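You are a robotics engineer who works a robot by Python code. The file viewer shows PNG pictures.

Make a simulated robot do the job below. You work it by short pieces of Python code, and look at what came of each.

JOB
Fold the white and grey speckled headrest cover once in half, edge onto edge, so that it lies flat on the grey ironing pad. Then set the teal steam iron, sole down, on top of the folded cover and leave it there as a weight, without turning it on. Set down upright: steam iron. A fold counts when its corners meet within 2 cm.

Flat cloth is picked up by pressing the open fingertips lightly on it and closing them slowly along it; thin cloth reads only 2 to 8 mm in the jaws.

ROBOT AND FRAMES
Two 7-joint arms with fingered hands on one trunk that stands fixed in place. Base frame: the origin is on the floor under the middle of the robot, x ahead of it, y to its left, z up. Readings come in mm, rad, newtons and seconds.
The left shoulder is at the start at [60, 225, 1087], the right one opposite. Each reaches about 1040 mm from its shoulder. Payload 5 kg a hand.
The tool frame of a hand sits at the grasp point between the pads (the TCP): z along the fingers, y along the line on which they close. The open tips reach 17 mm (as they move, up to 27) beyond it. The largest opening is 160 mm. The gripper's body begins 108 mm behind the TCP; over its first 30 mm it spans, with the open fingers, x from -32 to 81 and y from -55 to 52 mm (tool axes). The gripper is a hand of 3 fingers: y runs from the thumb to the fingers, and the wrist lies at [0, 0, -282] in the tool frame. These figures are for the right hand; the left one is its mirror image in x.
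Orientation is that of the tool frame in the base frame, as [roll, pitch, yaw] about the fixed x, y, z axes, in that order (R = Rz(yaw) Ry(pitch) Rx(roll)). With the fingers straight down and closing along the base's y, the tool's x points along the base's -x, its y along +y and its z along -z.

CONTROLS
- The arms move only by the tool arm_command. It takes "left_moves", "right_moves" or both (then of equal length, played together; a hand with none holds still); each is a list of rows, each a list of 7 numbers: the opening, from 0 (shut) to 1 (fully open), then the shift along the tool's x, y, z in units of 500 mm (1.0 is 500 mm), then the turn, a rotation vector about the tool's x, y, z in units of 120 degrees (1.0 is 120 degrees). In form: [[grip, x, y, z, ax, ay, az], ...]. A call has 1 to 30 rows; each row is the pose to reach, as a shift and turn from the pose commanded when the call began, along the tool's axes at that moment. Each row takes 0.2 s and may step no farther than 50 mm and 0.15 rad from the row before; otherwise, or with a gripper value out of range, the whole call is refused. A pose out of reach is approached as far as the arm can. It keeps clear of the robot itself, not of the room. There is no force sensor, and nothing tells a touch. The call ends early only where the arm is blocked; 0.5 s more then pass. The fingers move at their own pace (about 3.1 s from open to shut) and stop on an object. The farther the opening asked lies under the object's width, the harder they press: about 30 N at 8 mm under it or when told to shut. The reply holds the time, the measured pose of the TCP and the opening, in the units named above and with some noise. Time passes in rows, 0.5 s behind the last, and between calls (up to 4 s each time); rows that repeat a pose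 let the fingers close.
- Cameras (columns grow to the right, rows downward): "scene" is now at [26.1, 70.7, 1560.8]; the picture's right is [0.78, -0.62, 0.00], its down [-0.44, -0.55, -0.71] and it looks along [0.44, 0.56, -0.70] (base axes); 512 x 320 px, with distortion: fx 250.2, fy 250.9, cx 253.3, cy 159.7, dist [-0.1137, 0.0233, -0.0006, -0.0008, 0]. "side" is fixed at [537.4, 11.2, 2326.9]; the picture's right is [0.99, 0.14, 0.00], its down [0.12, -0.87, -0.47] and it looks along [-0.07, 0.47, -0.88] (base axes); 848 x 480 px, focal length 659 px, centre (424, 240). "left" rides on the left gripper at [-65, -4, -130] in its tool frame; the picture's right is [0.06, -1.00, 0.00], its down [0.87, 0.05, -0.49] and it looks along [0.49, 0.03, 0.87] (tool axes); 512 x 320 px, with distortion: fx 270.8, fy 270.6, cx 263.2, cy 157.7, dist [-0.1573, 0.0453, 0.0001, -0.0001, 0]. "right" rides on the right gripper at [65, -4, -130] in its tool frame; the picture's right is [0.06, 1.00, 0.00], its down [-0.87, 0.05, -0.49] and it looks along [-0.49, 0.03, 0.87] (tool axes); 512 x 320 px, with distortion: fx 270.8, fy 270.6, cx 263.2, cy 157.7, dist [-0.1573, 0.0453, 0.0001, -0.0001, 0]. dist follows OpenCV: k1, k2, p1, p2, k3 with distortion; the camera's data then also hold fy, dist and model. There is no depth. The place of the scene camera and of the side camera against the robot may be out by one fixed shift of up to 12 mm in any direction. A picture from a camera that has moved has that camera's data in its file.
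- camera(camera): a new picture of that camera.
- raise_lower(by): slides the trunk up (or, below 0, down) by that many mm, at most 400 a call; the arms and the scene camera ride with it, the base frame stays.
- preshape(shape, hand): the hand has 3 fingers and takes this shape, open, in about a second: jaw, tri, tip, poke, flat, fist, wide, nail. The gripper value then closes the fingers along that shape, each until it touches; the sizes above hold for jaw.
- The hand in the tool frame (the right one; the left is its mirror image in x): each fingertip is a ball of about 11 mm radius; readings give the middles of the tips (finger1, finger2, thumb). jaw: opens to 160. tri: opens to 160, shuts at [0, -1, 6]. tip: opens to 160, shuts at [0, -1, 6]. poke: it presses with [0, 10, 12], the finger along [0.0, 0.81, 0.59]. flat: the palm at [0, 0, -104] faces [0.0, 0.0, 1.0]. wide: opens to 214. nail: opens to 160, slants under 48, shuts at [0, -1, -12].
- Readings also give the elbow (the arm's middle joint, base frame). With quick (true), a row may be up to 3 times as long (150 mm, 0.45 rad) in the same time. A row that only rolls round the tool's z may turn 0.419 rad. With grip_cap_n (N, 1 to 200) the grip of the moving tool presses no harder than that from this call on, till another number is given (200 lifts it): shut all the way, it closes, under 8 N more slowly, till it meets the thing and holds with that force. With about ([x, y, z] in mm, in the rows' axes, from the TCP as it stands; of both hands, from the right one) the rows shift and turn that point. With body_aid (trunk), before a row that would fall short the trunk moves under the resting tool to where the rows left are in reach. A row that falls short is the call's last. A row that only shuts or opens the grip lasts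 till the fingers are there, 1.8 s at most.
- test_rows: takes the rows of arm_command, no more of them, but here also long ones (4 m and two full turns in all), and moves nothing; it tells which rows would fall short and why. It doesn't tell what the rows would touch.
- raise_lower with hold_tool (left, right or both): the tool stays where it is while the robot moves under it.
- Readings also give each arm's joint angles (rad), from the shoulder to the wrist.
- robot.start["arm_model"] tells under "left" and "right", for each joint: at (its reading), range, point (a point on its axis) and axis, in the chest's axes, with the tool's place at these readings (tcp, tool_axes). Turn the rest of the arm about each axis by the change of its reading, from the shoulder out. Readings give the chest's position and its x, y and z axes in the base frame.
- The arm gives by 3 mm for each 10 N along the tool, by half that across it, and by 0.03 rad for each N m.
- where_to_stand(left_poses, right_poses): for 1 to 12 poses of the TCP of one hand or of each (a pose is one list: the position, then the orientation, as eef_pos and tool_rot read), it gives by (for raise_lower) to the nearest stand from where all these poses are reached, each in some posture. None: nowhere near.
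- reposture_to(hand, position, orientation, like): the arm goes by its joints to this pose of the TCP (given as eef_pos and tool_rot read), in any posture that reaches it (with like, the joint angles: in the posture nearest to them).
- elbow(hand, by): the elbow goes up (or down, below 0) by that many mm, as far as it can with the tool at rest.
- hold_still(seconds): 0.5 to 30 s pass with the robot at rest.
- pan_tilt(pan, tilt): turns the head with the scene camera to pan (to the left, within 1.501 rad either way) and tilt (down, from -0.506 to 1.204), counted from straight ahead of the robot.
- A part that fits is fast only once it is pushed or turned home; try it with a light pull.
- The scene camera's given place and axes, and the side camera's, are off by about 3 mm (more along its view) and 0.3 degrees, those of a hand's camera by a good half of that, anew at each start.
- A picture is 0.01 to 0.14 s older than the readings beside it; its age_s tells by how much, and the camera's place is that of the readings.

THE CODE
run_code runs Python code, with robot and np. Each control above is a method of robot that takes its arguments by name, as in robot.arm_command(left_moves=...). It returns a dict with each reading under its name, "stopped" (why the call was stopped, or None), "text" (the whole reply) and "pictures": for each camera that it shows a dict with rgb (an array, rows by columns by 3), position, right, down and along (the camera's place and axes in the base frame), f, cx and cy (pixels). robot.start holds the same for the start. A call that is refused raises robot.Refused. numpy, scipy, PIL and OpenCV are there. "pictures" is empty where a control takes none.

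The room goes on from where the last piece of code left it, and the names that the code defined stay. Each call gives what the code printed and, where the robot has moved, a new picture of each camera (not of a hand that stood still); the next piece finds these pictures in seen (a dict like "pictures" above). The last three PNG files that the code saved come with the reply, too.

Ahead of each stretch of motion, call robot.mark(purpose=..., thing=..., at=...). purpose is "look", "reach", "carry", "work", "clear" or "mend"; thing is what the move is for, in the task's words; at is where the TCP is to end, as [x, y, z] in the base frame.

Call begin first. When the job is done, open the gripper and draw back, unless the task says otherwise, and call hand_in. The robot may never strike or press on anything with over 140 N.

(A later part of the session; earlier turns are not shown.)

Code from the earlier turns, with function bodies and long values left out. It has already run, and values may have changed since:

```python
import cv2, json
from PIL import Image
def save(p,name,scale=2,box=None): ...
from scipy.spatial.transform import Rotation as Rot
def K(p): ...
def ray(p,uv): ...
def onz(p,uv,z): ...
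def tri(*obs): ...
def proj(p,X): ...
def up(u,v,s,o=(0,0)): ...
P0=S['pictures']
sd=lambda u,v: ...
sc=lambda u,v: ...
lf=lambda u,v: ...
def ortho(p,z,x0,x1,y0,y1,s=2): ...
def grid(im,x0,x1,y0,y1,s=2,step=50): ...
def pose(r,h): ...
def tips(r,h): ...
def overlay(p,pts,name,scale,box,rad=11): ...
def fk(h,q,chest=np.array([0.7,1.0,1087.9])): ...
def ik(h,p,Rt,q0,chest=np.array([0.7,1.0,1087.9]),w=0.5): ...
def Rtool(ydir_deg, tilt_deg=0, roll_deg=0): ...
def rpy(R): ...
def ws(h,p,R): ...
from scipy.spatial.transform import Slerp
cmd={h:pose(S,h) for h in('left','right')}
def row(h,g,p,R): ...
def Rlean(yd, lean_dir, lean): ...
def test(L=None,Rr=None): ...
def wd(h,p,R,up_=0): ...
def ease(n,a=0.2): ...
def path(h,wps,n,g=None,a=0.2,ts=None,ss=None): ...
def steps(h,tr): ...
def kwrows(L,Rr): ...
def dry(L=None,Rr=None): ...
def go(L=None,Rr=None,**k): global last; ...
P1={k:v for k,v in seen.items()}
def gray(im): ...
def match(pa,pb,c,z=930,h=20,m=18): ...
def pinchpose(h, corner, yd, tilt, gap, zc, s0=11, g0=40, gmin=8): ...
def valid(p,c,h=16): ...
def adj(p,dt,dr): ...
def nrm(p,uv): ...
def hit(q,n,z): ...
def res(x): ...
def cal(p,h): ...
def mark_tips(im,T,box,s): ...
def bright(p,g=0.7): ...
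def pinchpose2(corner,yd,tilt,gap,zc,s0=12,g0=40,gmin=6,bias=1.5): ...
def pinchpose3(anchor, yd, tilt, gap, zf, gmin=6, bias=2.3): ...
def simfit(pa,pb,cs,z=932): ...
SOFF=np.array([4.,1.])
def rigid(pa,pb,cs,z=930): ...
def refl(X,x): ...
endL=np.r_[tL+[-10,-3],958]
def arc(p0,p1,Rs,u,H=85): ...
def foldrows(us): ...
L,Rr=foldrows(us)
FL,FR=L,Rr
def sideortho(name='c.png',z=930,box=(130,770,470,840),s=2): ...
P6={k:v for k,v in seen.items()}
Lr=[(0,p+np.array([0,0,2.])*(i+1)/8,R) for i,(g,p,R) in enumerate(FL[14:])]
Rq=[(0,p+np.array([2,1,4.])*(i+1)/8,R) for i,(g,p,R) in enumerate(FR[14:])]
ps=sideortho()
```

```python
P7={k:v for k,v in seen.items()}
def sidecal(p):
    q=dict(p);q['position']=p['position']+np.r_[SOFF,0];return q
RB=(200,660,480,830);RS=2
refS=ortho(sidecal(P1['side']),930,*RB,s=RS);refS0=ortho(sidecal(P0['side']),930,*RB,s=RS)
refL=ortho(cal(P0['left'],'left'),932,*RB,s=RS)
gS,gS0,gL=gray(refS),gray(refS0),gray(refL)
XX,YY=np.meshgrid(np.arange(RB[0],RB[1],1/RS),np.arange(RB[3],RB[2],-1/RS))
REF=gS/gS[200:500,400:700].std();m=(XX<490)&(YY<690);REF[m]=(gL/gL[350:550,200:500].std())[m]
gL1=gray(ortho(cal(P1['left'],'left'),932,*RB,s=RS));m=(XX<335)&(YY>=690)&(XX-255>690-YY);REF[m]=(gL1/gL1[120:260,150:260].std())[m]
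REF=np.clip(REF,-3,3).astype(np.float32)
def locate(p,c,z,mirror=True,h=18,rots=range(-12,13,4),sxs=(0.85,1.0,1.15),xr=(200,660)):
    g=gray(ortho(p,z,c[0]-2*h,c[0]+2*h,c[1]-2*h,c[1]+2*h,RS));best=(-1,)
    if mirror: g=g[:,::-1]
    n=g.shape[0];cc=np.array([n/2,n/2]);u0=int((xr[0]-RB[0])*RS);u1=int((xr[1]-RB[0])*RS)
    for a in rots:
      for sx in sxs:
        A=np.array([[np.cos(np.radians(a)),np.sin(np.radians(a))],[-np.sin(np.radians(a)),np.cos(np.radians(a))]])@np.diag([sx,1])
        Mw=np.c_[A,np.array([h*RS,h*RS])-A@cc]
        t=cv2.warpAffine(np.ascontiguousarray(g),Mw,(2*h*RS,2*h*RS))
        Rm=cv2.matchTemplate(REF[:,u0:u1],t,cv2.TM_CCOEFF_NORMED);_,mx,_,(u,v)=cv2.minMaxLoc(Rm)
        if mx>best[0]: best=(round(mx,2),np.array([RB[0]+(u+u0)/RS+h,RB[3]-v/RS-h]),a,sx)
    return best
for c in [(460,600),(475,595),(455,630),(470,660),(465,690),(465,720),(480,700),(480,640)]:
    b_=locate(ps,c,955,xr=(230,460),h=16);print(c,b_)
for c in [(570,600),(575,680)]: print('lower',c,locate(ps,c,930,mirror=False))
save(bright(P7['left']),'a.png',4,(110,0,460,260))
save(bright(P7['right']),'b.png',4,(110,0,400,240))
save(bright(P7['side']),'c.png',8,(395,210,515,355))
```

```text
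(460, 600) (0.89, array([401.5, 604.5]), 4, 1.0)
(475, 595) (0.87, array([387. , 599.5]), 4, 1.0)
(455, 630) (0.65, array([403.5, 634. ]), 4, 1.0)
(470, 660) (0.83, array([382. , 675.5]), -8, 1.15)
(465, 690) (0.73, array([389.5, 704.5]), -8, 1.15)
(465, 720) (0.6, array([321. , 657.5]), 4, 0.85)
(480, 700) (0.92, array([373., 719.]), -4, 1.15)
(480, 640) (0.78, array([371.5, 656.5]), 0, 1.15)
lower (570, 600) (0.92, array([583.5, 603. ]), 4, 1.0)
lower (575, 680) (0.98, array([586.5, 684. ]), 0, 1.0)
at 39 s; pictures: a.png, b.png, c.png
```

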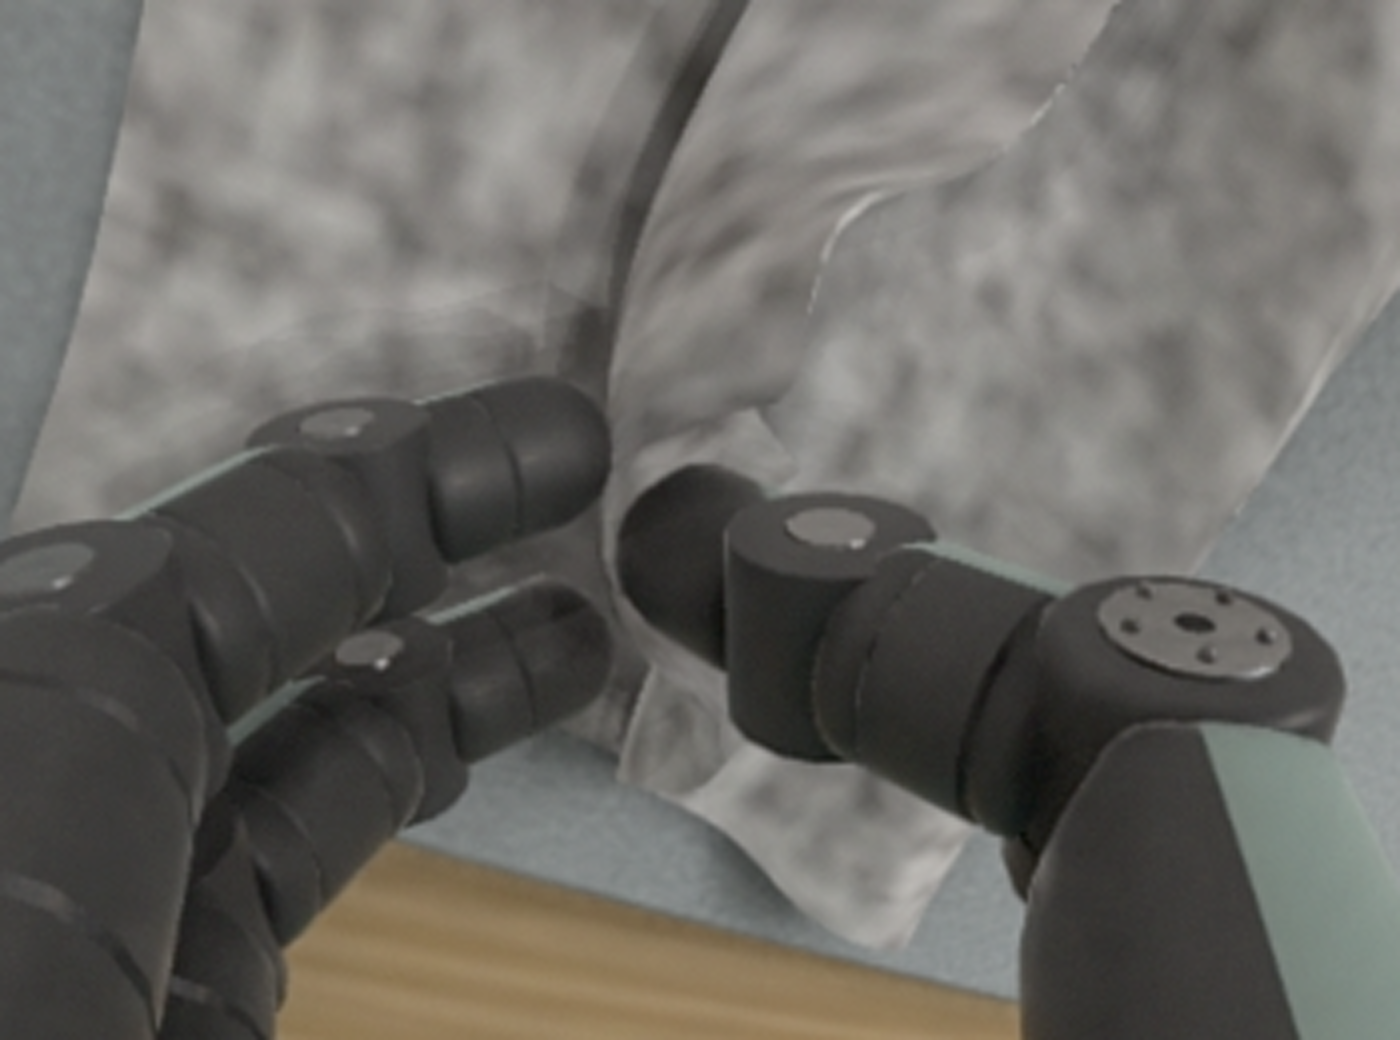

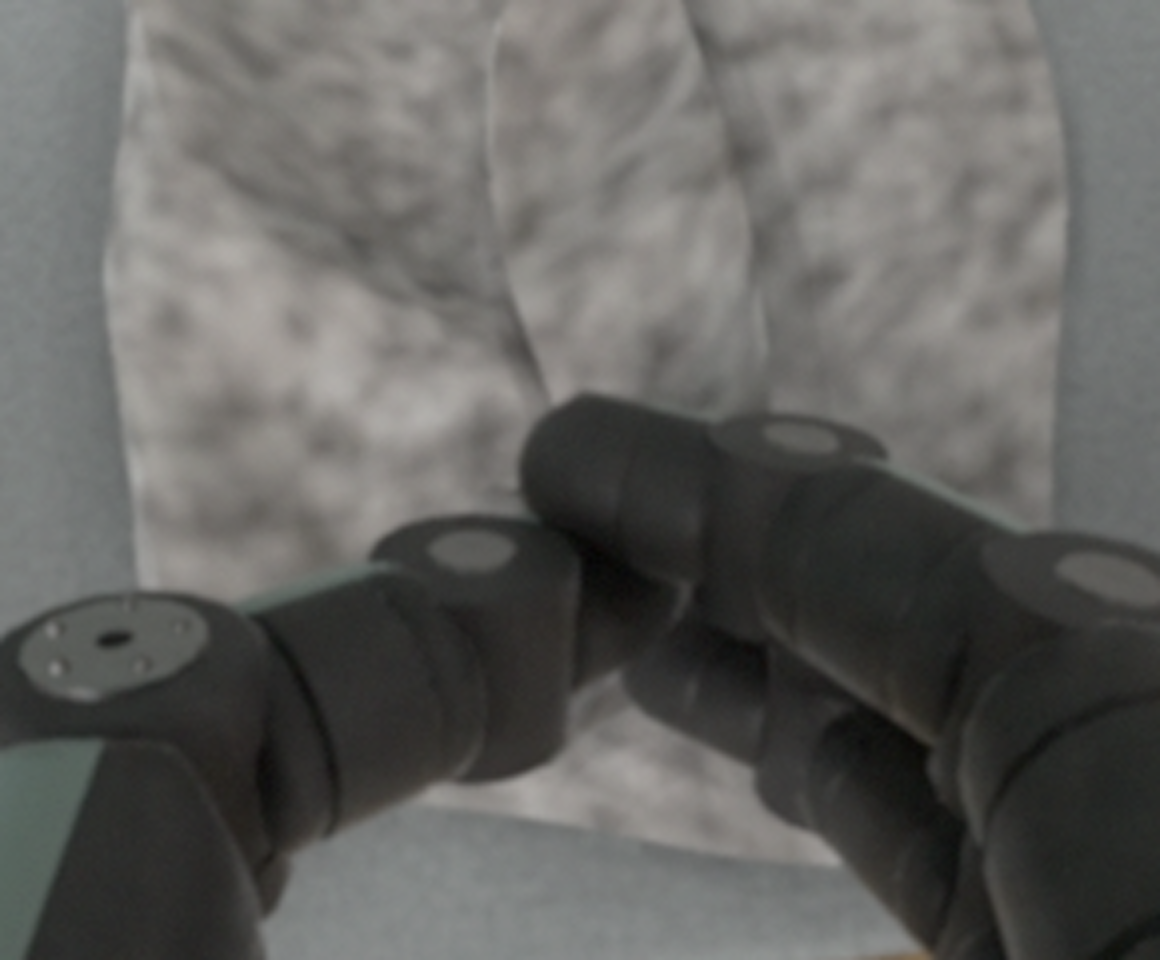

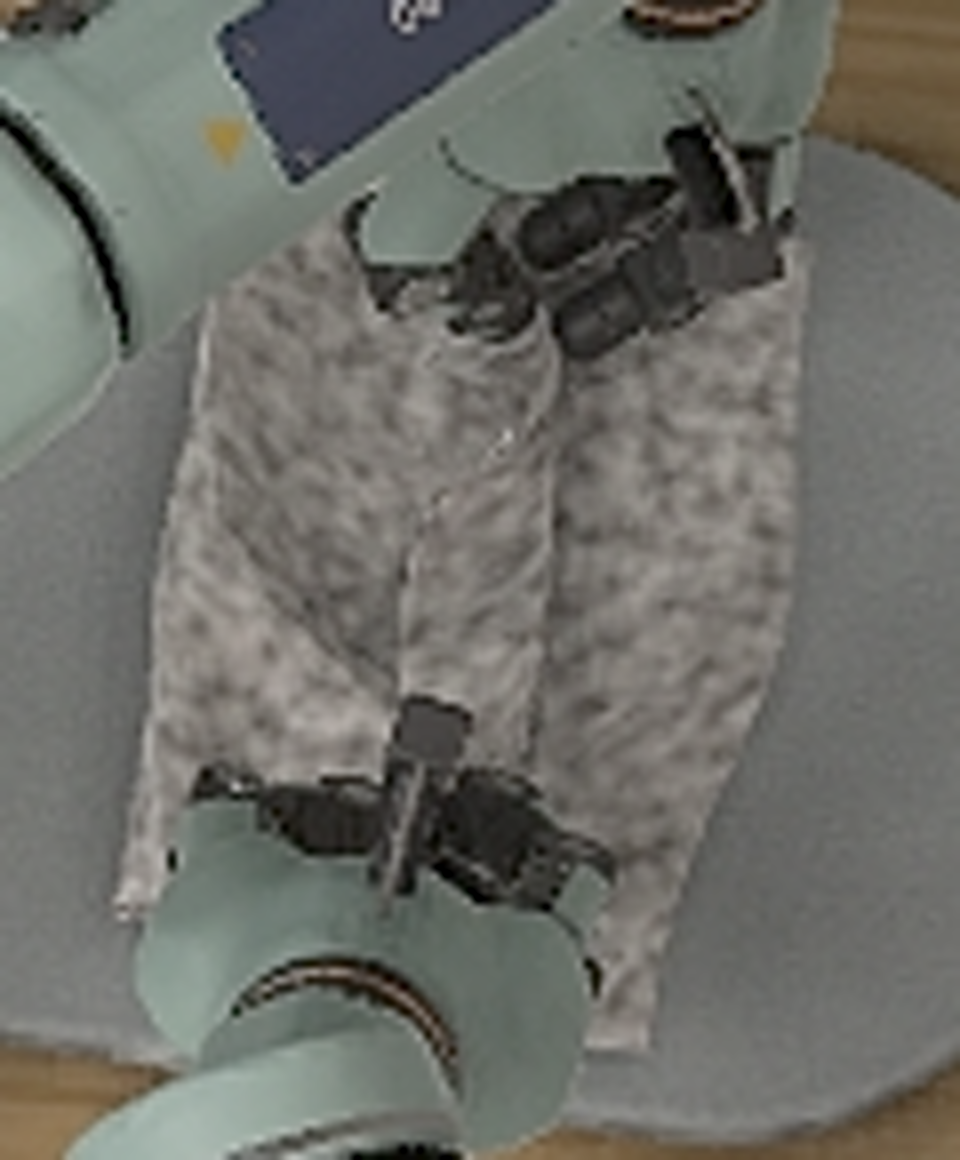

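```python
def depthscan(ps,ph,c,h=10,zs=np.arange(932,990,1.5)):
    # c: point in the side view's plane z=950; scan its height against a hand camera
    uv=proj(ps,[c[0],c[1],950])[0];best=(-1,None)
    for z in zs:
        X=onz(ps,uv,z);b=(X[0]-2*h,X[0]+2*h,X[1]-2*h,X[1]+2*h)
        if not valid(ph,X[:2],h=4): continue
        a=gray(ortho(ps,z,*b,s=2))[2*h:6*h,2*h:6*h];g=gray(ortho(ph,z,*b,s=2))[2*h-4:6*h+4,2*h-4:6*h+4]
        mx=cv2.matchTemplate(g,a,cv2.TM_CCOEFF_NORMED).max()
        if mx>best[0]: best=(round(float(mx),2),X)
    return best
def survey(ps,P,cs,h=13):
    out=[]
    for c in cs:
        cand=[depthscan(ps,cal(P[k],k),c) for k in('left','right') if k in P]
        mx,X=max(cand,key=lambda t:t[0])
        if X is None: continue
        l=locate(ps,X[:2],X[2],xr=(230,470),h=h)
        print(c,'ncc',mx,X.round(1),'flat',l,'sum',round(X[0]+l[1][0],1),'dy',round(X[1]-l[1][1],1));out.append((mx,X,l))
    return out
o=survey(ps,P7,[(450,600),(465,595),(480,595),(450,625),(470,650),(455,670),(480,670),(455,700),(480,700),(460,720),(480,715)])
print('far fold end',[onz(cal(P7['left'],'left'),up(905,945,4,(110,0)),z) for z in(940,950,960)])
```

```text
(450, 600) ncc 0.95 [450.6 596.  959. ] flat (0.87, array([412. , 601.5]), -4, 1.0) sum 862.6 dy -5.5
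(465, 595) ncc 0.96 [464.8 596.1 947. ] flat (0.93, array([397. , 597.5]), 4, 1.0) sum 861.8 dy -1.4
(480, 595) ncc 0.95 [479.6 598.6 941. ] flat (0.92, array([381.5, 597. ]), 4, 1.0) sum 861.1 dy 1.6
(450, 625) ncc 0.96 [450.2 623.5 953. ] flat (0.82, array([408.5, 626. ]), 4, 1.0) sum 858.7 dy -2.5
(470, 650) ncc 0.92 [469.4 655.4 938. ] flat (0.68, array([382.5, 662.5]), -4, 1.15) sum 851.9 dy -7.1
(455, 670) ncc 0.87 [454.4 674.1 941. ] flat (0.58, array([399. , 677.5]), -12, 1.15) sum 853.4 dy -3.4
(480, 670) ncc 0.93 [479.2 678.4 932. ] flat (0.9, array([371.5, 685. ]), -4, 1.15) sum 850.7 dy -6.6
(455, 700) ncc 0.67 [454.5 703.6 942.5] flat (0.88, array([400. , 708.5]), -8, 1.15) sum 854.5 dy -4.9
(480, 700) ncc 0.89 [479.4 705.8 938. ] flat (0.95, array([372.5, 716.5]), -4, 1.15) sum 851.9 dy -10.7
(460, 720) ncc 0.44 [461.8 703.6 981.5] flat (0.76, array([396.5, 730.5]), -12, 1.15) sum 858.3 dy -26.9
(480, 715) ncc 0.46 [480.7 707.2 965. ] flat (0.79, array([372.5, 731.5]), -4, 1.15) sum 853.2 dy -24.3
far fold end [array([419.52, 799.61, 940.  ]), array([429.63, 791.85, 950.  ]), array([439.75, 784.08, 960.  ])]
at 39 s; pictures: none, as the robot has not moved
```

```python
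RLe_=cmd['left'][1];RRe_=cmd['right'][1]
L=path('left',[((506,734,998),Rlean(22,210,8)),((474,735,1018),Rlean(12,230,8))],8,g=0,a=.25)
Rr=path('right',[((492,560,1003),Rlean(-8,87,39)),((452,561,1021),Rlean(-4,89,37))],8,g=0,a=.25)
for a,b in zip(L,Rr): print(a[1].round(),b[1].round(),round(np.linalg.norm(a[1]-b[1])),round(wd('left',*a[1:])),round(wd('right',*b[1:])))
robot.mark(purpose='mend',thing='headrest cover',at=[474,735,1018])
r=go(L,Rr)
ps=sideortho()
```

```text
[521. 734. 964.] [512. 559. 973.] 176 738 749
[517. 734. 976.] [507. 559. 983.] 175 738 750
[511. 734. 991.] [499. 560. 995.] 175 738 751
[ 503.  734. 1002.] [ 490.  560. 1004.] 174 737 751
[ 494.  734. 1009.] [ 479.  560. 1012.] 175 734 750
[ 484.  735. 1014.] [ 466.  561. 1017.] 175 730 747
[ 477.  735. 1017.] [ 455.  561. 1020.] 175 727 745
[ 474.  735. 1018.] [ 452.  561. 1021.] 175 726 745
left pos [ 477.   735.7 1018. ] err [3.  0.7 0. ] rot err deg [ 0.1   0.27 -0.13] gap 8.9
   tips tool [[-14.6, 9.8, 4.1], [14.6, 10.9, 4.4], [-0.6, -10.7, 2.2]] 
   tips base [[489.2, 723.0, 1014.0], [484.1, 751.6, 1011.2], [466.5, 732.7, 1017.1]] elbow [283.1, 485.5, 1300.5] q [0.579, 0.691, -0.496, 0.768, -0.546, 1.95, -1.354]
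right pos [ 451.   560.4 1020. ] err [-1.  -0.6 -1. ] rot err deg [-0.05 -0.03 -0.08] gap 0.1
   tips tool [[14.7, -5.9, -0.2], [-14.8, 11.0, 7.2], [0.1, -2.1, 1.1]] 
   tips base [[446.1, 572.4, 1029.2], [461.1, 552.3, 1005.0], [448.9, 561.3, 1019.2]] elbow [271.6, 79.9, 1241.8] q [-1.016, 1.372, 0.016, 0.602, -0.122, 1.07, 0.71]
stopped None t 41.9 chest [0.7, 1.4, 1087.9]
at 43 s; pictures: scene, right, left, side, c.png
```

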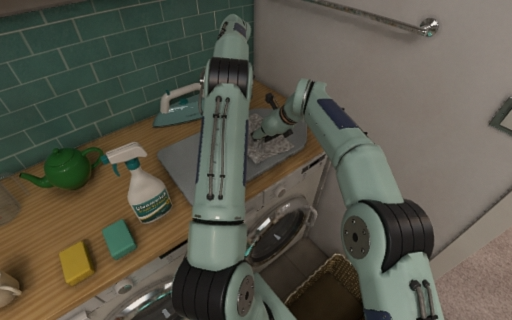

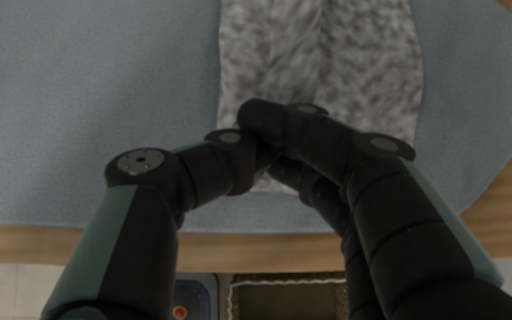

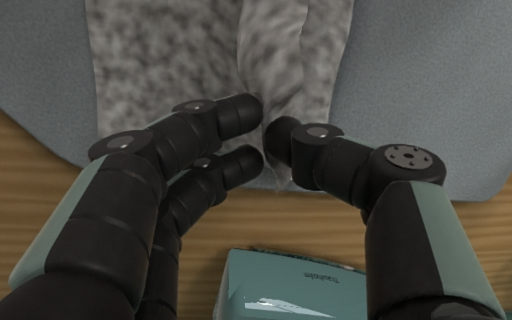

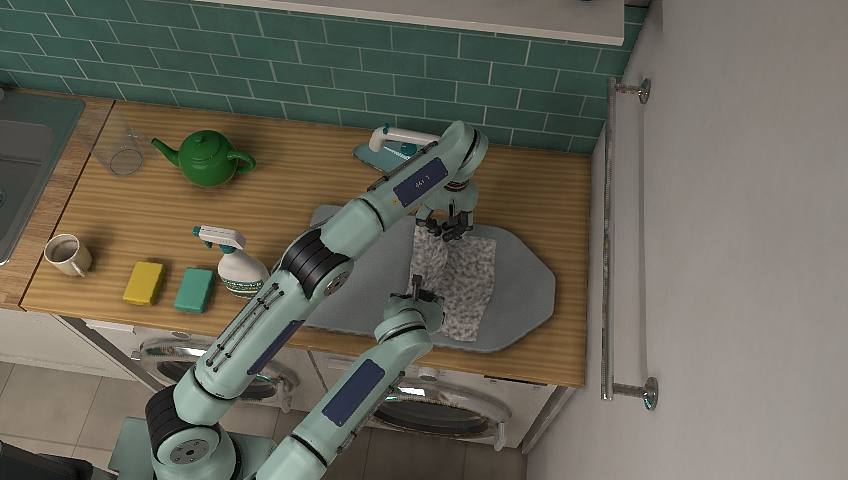

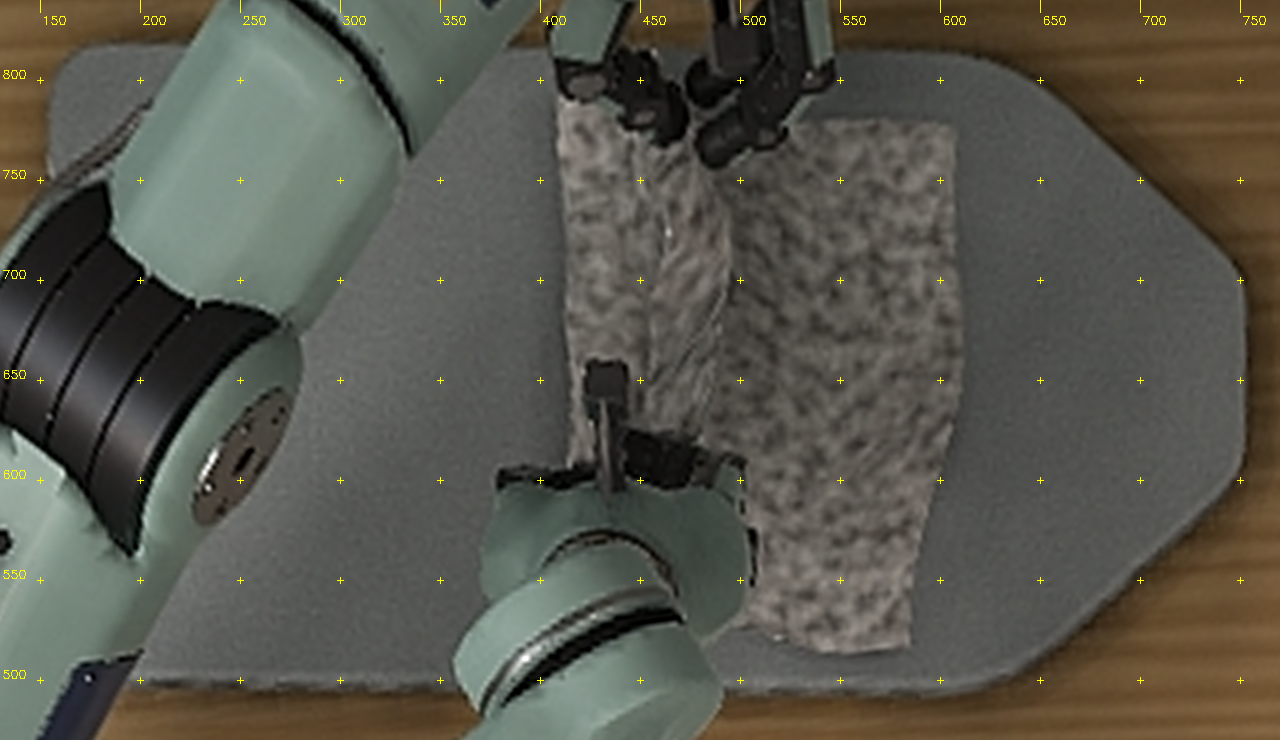

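```python
L=path('left',[((500,735.5,996),Rlean(22,215,9)),((519,736.5,960),Rlean(30,200,9))],9,g=0,a=.2)
Rr=path('right',[((472,558,999),Rlean(-8,89,38)),((490,555,969),Rlean(-12,90,39.5))],9,g=0,a=.2)
for a,b in zip(L,Rr): print(a[1].round(),b[1].round(),round(np.linalg.norm(a[1]-b[1])),round(wd('left',*a[1:])),round(wd('right',*b[1:])))
robot.mark(purpose='work',thing='headrest cover',at=[519,736,960])
r=go(L,Rr)
ps=sideortho()
P8={k:robot.camera(camera=k)['pictures'][k] for k in('left','right')}
o=survey(ps,P8,[(440,600),(455,595),(470,595),(440,625),(460,630),(455,660),(470,675),(455,700),(475,700),(460,720),(480,715)])
```

```text
[ 476.  735. 1017.] [ 454.  561. 1019.] 176 727 745
[ 481.  735. 1013.] [ 459.  560. 1014.] 177 730 745
[ 488.  735. 1009.] [ 465.  559. 1007.] 178 734 745
[ 495.  735. 1003.] [ 471.  558. 1000.] 179 738 745
[501. 736. 995.] [476. 557. 993.] 180 740 745
[507. 736. 985.] [481. 557. 986.] 181 741 744
[513. 736. 974.] [485. 556. 978.] 182 741 744
[517. 736. 963.] [489. 555. 971.] 184 741 744
[519. 736. 960.] [490. 555. 969.] 184 741 744
left pos [521.4 735.1 962.6] err [ 2.4 -1.4  2.6] rot err deg [ 0.15 -0.05 -0.19] gap 8.9
   tips tool [[-14.6, 9.8, 4.1], [14.6, 10.9, 4.4], [-0.3, -12.4, 1.6]] 
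   tips base [[536.4, 727.1, 956.6], [522.9, 752.9, 957.0], [510.7, 728.6, 962.9]] elbow [328.9, 484.1, 1244.8] q [0.55, 0.862, -0.553, 0.627, -0.517, 1.93, -0.97]
right pos [489.3 552.2 968.5] err [-0.7 -2.8 -0.5] rot err deg [ 0.19 -0.06 -0.12] gap 0.1
   tips tool [[14.7, -5.9, -0.2], [-14.8, 11.0, 7.2], [0.1, 0.2, -0.1]] 
   tips base [[486.6, 564.1, 978.6], [497.0, 543.9, 952.3], [489.5, 552.2, 968.6]] elbow [298.8, 75.4, 1214.0] q [-0.932, 1.429, 0.049, 0.628, -0.044, 0.951, 0.768]
stopped None t 46.0 chest [0.7, 1.1, 1087.9]
(440, 600) ncc 0.97 [439.3 603.7 941. ] flat (0.95, array([398. , 606.5]), -4, 1.0) sum 837.3 dy -2.8
(455, 595) ncc 0.92 [454.1 600.6 936.5] flat (0.92, array([382. , 603.5]), -4, 1.15) sum 836.1 dy -2.9
(470, 595) ncc 0.89 [469.4 599.9 938. ] flat (0.8, array([366.5, 604.5]), 0, 1.15) sum 835.9 dy -4.6
(440, 625) ncc 0.95 [439.8 626.2 947. ] flat (0.83, array([398.5, 631. ]), -4, 1.0) sum 838.3 dy -4.8
(460, 630) ncc 0.94 [459.1 636.6 935. ] flat (0.84, array([378., 642.]), -8, 1.15) sum 837.1 dy -5.4
(455, 660) ncc 0.88 [454.2 665.5 938. ] flat (0.82, array([384.5, 671. ]), -12, 1.15) sum 838.7 dy -5.5
(470, 675) ncc 0.89 [469.3 681.3 936.5] flat (0.81, array([369. , 691.5]), -8, 1.15) sum 838.3 dy -10.2
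(455, 700) ncc 0.63 [454.4 704.3 941. ] flat (0.75, array([387.5, 713. ]), -12, 1.15) sum 841.9 dy -8.7
(475, 700) ncc 0.9 [474.2 708.1 933.5] flat (0.95, array([364.5, 718.5]), -4, 1.0) sum 838.7 dy -10.4
(460, 720) ncc 0.32 [460.6 714.4 960.5] flat (0.88, array([382.5, 736. ]), -8, 1.15) sum 843.1 dy -21.6
(480, 715) ncc 0.31 [481.  703.3 972.5] flat (0.81, array([360.5, 734. ]), -4, 1.0) sum 841.5 dy -30.7
at 46 s; pictures: scene, right, left, side, c.png
```

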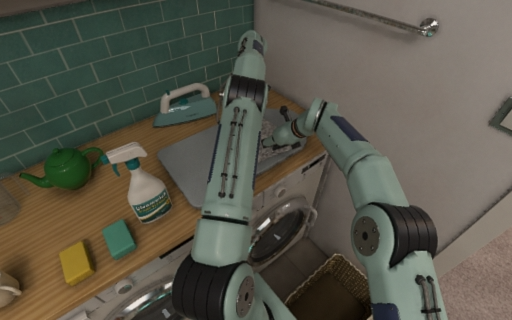

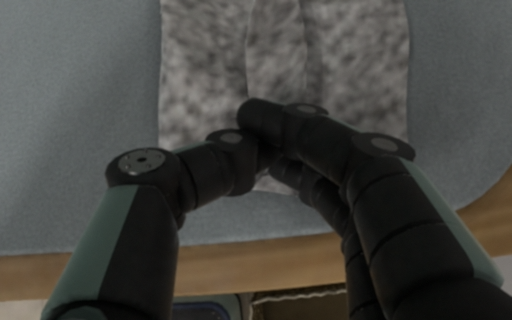

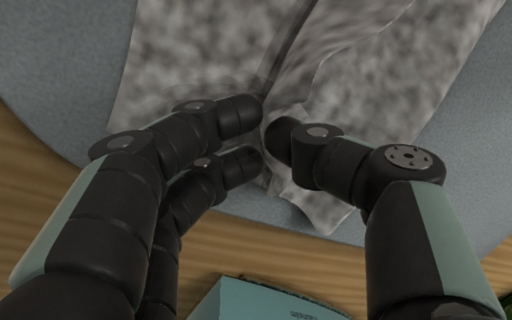

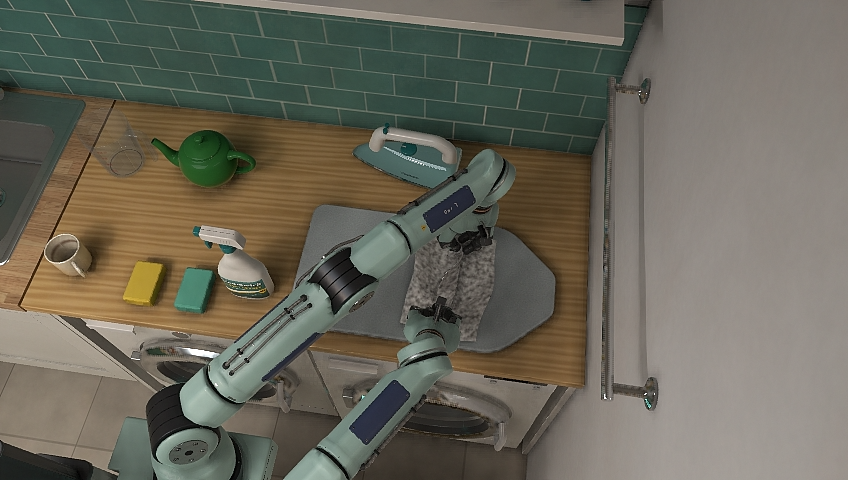

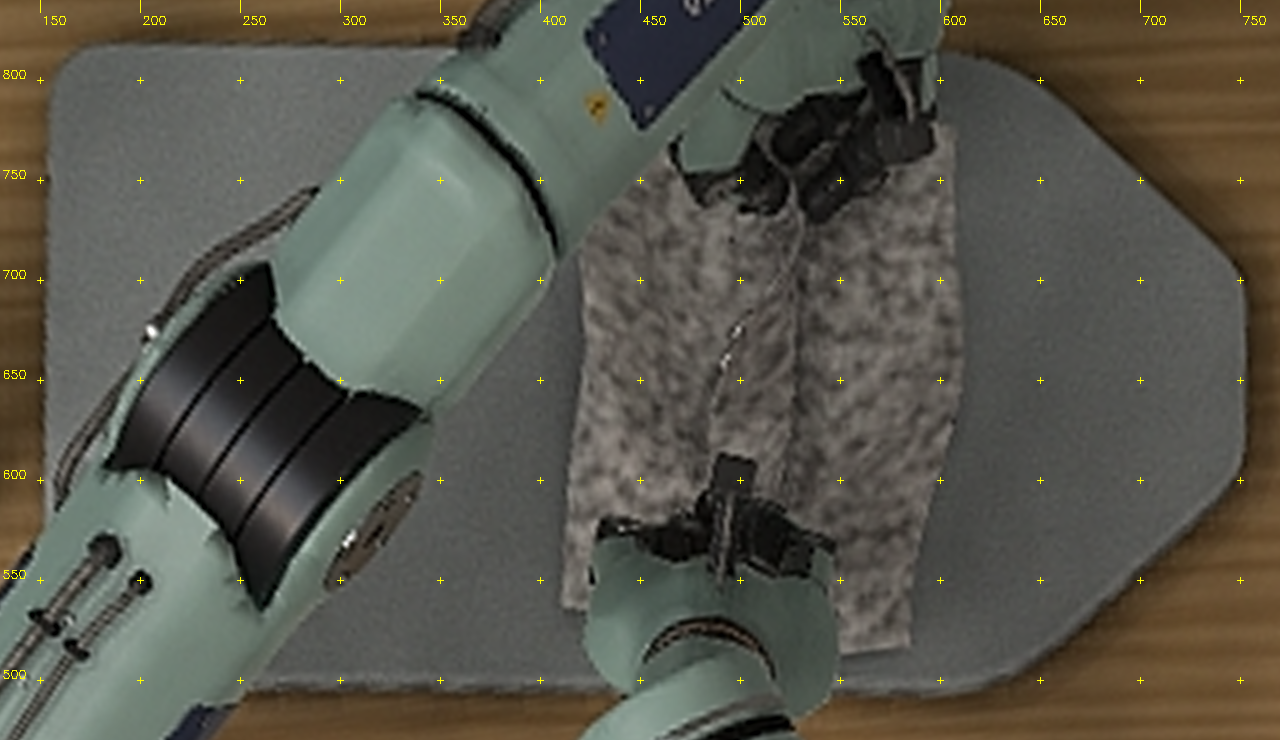

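```python
L=path('left',[((533,739.5,958),Rlean(28,200,6))],3,g=0,a=.3)
Rr=path('right',[((492,556,968),Rlean(-12,90,39.5))],3,g=0,a=.3)
print(wd('left',*L[-1][1:]))
robot.mark(purpose='work',thing='headrest cover',at=[533,740,958])
r=go(L,Rr)
ps=sideortho()
P8={k:robot.camera(camera=k)['pictures'][k] for k in('left','right')}
o=survey(ps,P8,[(440,600),(455,595),(470,595),(440,625),(460,630),(455,660),(470,675),(455,700),(475,700),(485,690),(480,715)])
```

```text
739.7216963507142
left pos [535.  739.  960.1] err [ 2.  -0.5  2.1] rot err deg [0.1  0.24 0.08] gap 8.9
   tips tool [[-14.6, 9.8, 4.1], [14.6, 10.9, 4.4], [0.5, -11.3, 1.6]] 
   tips base [[550.0, 730.6, 954.7], [537.2, 756.8, 954.8], [524.7, 734.1, 959.7]] elbow [325.8, 482.7, 1241.8] q [0.557, 0.862, -0.531, 0.62, -0.482, 1.878, -0.967]
right pos [491.3 553.8 966.8] err [-0.7 -2.2 -1.2] rot err deg [ 0.19 -0.06 -0.01] gap 0.1
   tips tool [[14.7, -5.9, -0.2], [-14.8, 11.0, 7.2], [0.1, 0.2, -0.1]] 
   tips base [[488.6, 565.7, 976.9], [499.0, 545.5, 950.6], [491.5, 553.8, 966.9]] elbow [296.2, 74.6, 1210.1] q [-0.932, 1.442, 0.047, 0.607, -0.047, 0.963, 0.766]
stopped None t 47.0 chest [0.7, 1.0, 1087.9]
(440, 600) ncc 0.97 [440.3 597.9 954.5] flat (0.92, array([401. , 604.5]), -8, 1.15) sum 841.3 dy -6.6
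(455, 595) ncc 0.91 [454.9 595.5 948.5] flat (0.92, array([383. , 603.5]), -12, 1.15) sum 837.9 dy -8.0
(470, 595) ncc 0.82 [469.4 599.3 939.5] flat (0.85, array([367. , 605.5]), 0, 1.15) sum 836.4 dy -6.2
(440, 625) ncc 0.95 [440.3 622.8 954.5] flat (0.87, array([403., 629.]), -12, 1.15) sum 843.3 dy -6.2
(460, 630) ncc 0.97 [459.5 633.9 941. ] flat (0.93, array([382. , 639.5]), -12, 1.15) sum 841.5 dy -5.6
(455, 660) ncc 0.75 [454.3 664.8 939.5] flat (0.86, array([389.5, 668. ]), -12, 1.0) sum 843.8 dy -3.2
(470, 675) ncc 0.9 [469.3 681.3 936.5] flat (0.9, array([374.5, 687.5]), -8, 1.0) sum 843.8 dy -6.2
(455, 700) ncc 0.72 [454.7 702.1 945.5] flat (0.87, array([393.5, 709.5]), -12, 1.15) sum 848.2 dy -7.4
(475, 700) ncc 0.96 [474.3 706.6 936.5] flat (0.96, array([372. , 714.5]), -4, 1.0) sum 846.3 dy -7.9
(485, 690) ncc 0.97 [484.4 697.2 935. ] flat (0.96, array([360.5, 705. ]), -4, 1.0) sum 844.9 dy -7.8
(480, 715) ncc 0.47 [479.8 717.1 945.5] flat (0.95, array([368. , 730.5]), -4, 1.0) sum 847.8 dy -13.4
at 51 s; pictures: scene, left, side, c.png
```

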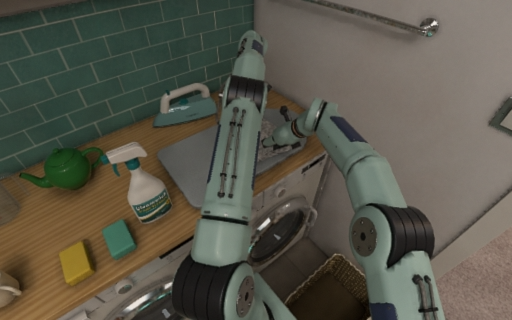

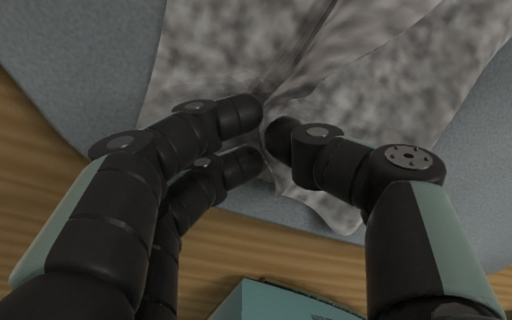

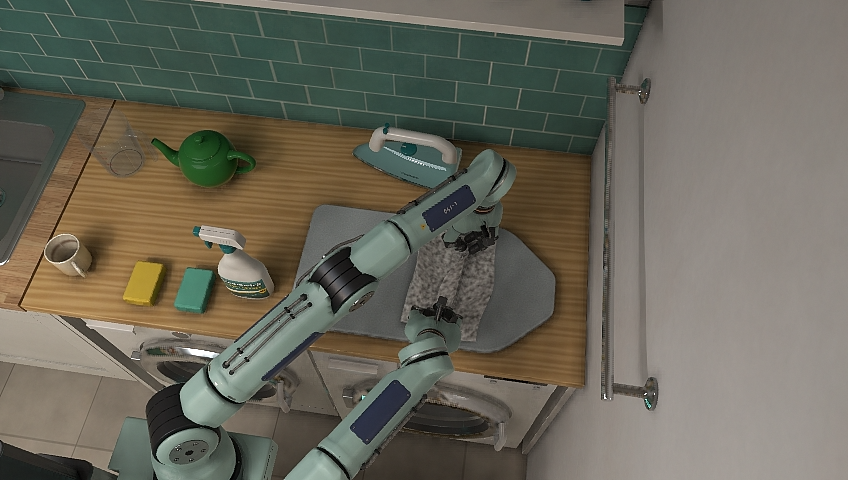

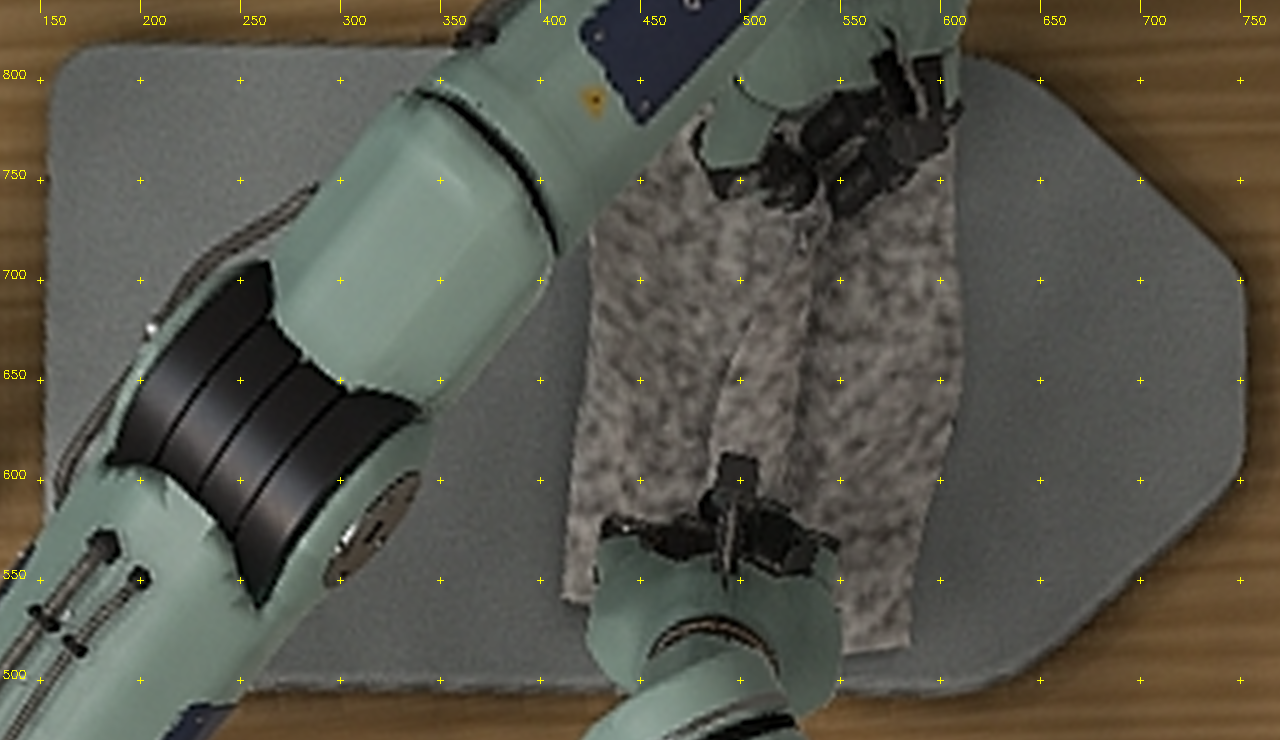

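```python
RLo=Rlean(26,200,0);RRo=Rlean(-12,86,42)
pl=np.array([536,742.5,959.]);pr=np.array([493.5,559,969.])
G=38
def relrows(h,p,R0,R1,dz):
    out=[(0,p,R0)]
    for i in range(1,6):
        f=min(1,i/4.);R=Slerp([0,1],Rot.from_matrix([R0,R1]))(f).as_matrix();y=R[:,1]*[1,1,0]
        out.append((G/160*f,p+y*(G/2+4)*f+[0,0,dz*f],R))
    return out
L=relrows('left',pl,cmd['left'][1],RLo,0);Rr=relrows('right',pr,cmd['right'][1],RRo,2)
print([round(wd('left',*a[1:])) for a in L],[round(wd('right',*a[1:])) for a in Rr])
robot.mark(purpose='clear',thing='headrest cover',at=L[-1][1].round().tolist())
r=go(L,Rr)
ps=sideortho()
```

```text
[744, 743, 742, 741, 740, 740] [749, 748, 746, 745, 744, 744]
left pos [560.5 752.8 958.8] err [ 3.83  0.22 -0.2 ] rot err deg [ 0.06  0.13 -0.03] gap 36.1
   tips tool [[-15.1, 28.9, 6.7], [14.9, 28.9, 6.9], [0.4, -30.8, 5.3]] 
   tips base [[593.1, 751.9, 952.0], [579.9, 778.9, 951.9], [532.6, 739.7, 953.5]] elbow [325.3, 486.2, 1244.9] q [0.572, 0.853, -0.487, 0.623, -0.408, 1.747, -0.939]
right pos [516.3 555.4 971.2] err [0.25 0.36 0.2 ] rot err deg [ 0.25  0.11 -0.03] gap 35.9
   tips tool [[15.0, 27.8, 6.2], [-15.6, 28.4, 5.3], [0.3, -30.3, 5.0]] 
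   tips base [[546.7, 565.6, 973.9], [541.4, 542.8, 954.2], [486.9, 564.2, 970.6]] elbow [307.5, 70.1, 1210.9] q [-0.906, 1.436, 0.061, 0.621, -0.03, 0.885, 0.749]
stopped None t 53.6 chest [0.7, 1.3, 1087.9]
at 54 s; pictures: scene, right, left, side, c.png
```

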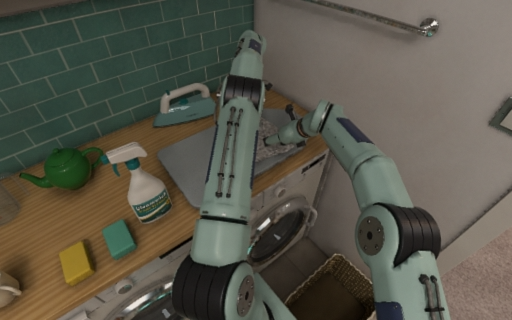

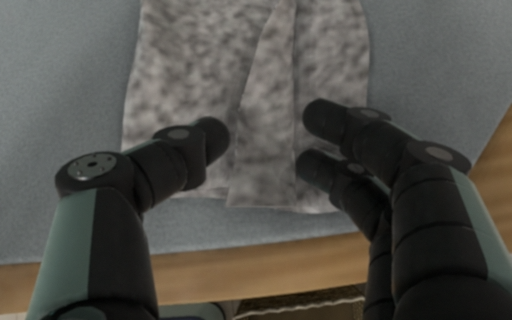

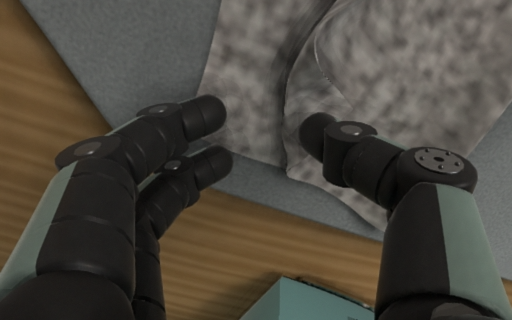

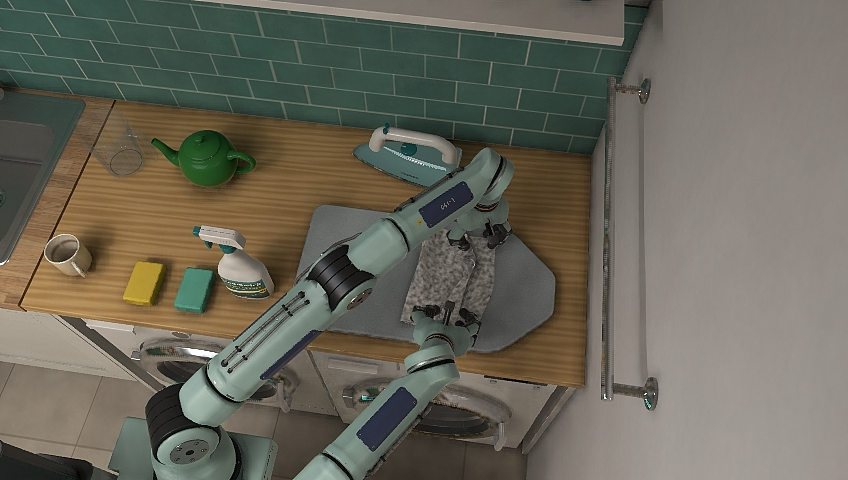

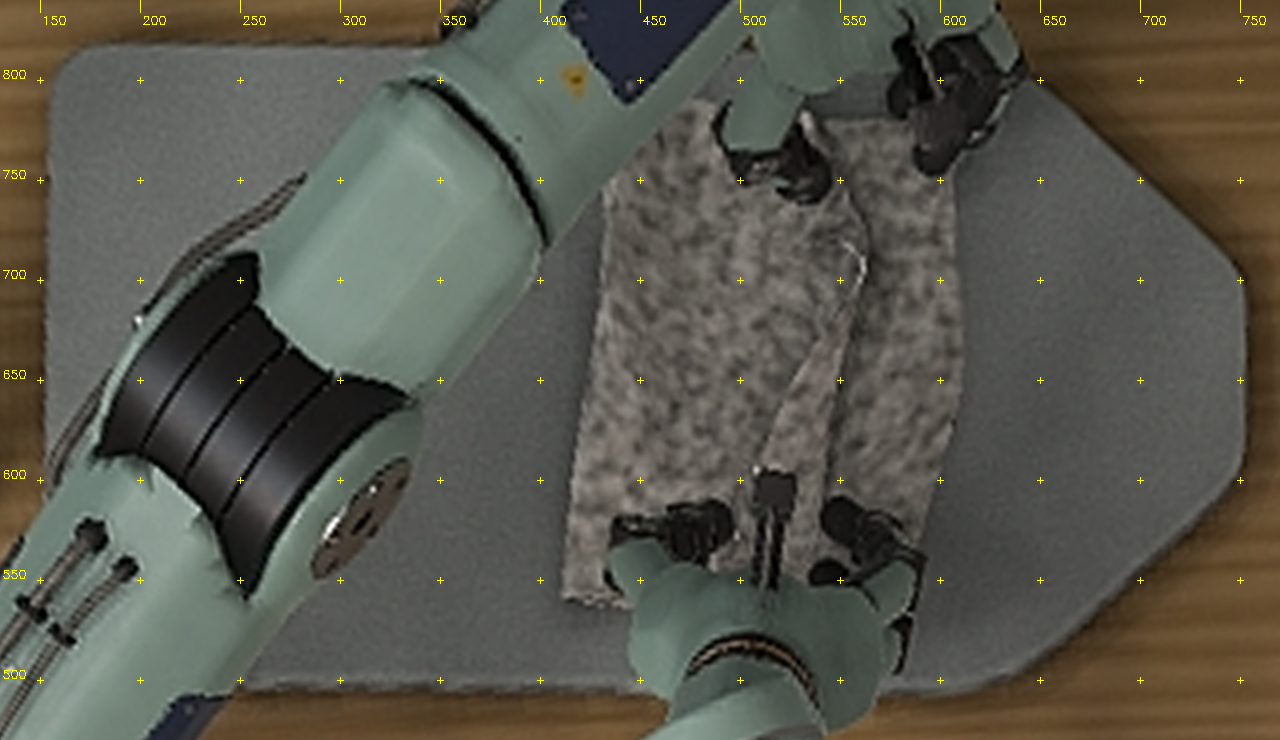

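```python
P9={k:v for k,v in seen.items()}
save(bright(P9['left']),'a.png',4,(170,0,450,250))
save(bright(P9['right']),'b.png',5,(150,0,390,230))
save(bright(P9['side']),'c.png',8,(395,210,515,355))
print('A tip ray',[onz(cal(P9['right'],'right'),(227,207),z) for z in (936,945,955,965)])
```

```text
A tip ray [array([485.6 , 526.17, 936.  ]), array([487.25, 525.61, 945.  ]), array([489.09, 524.99, 955.  ]), array([490.92, 524.37, 965.  ])]
at 54 s; pictures: a.png, b.png, c.png
```

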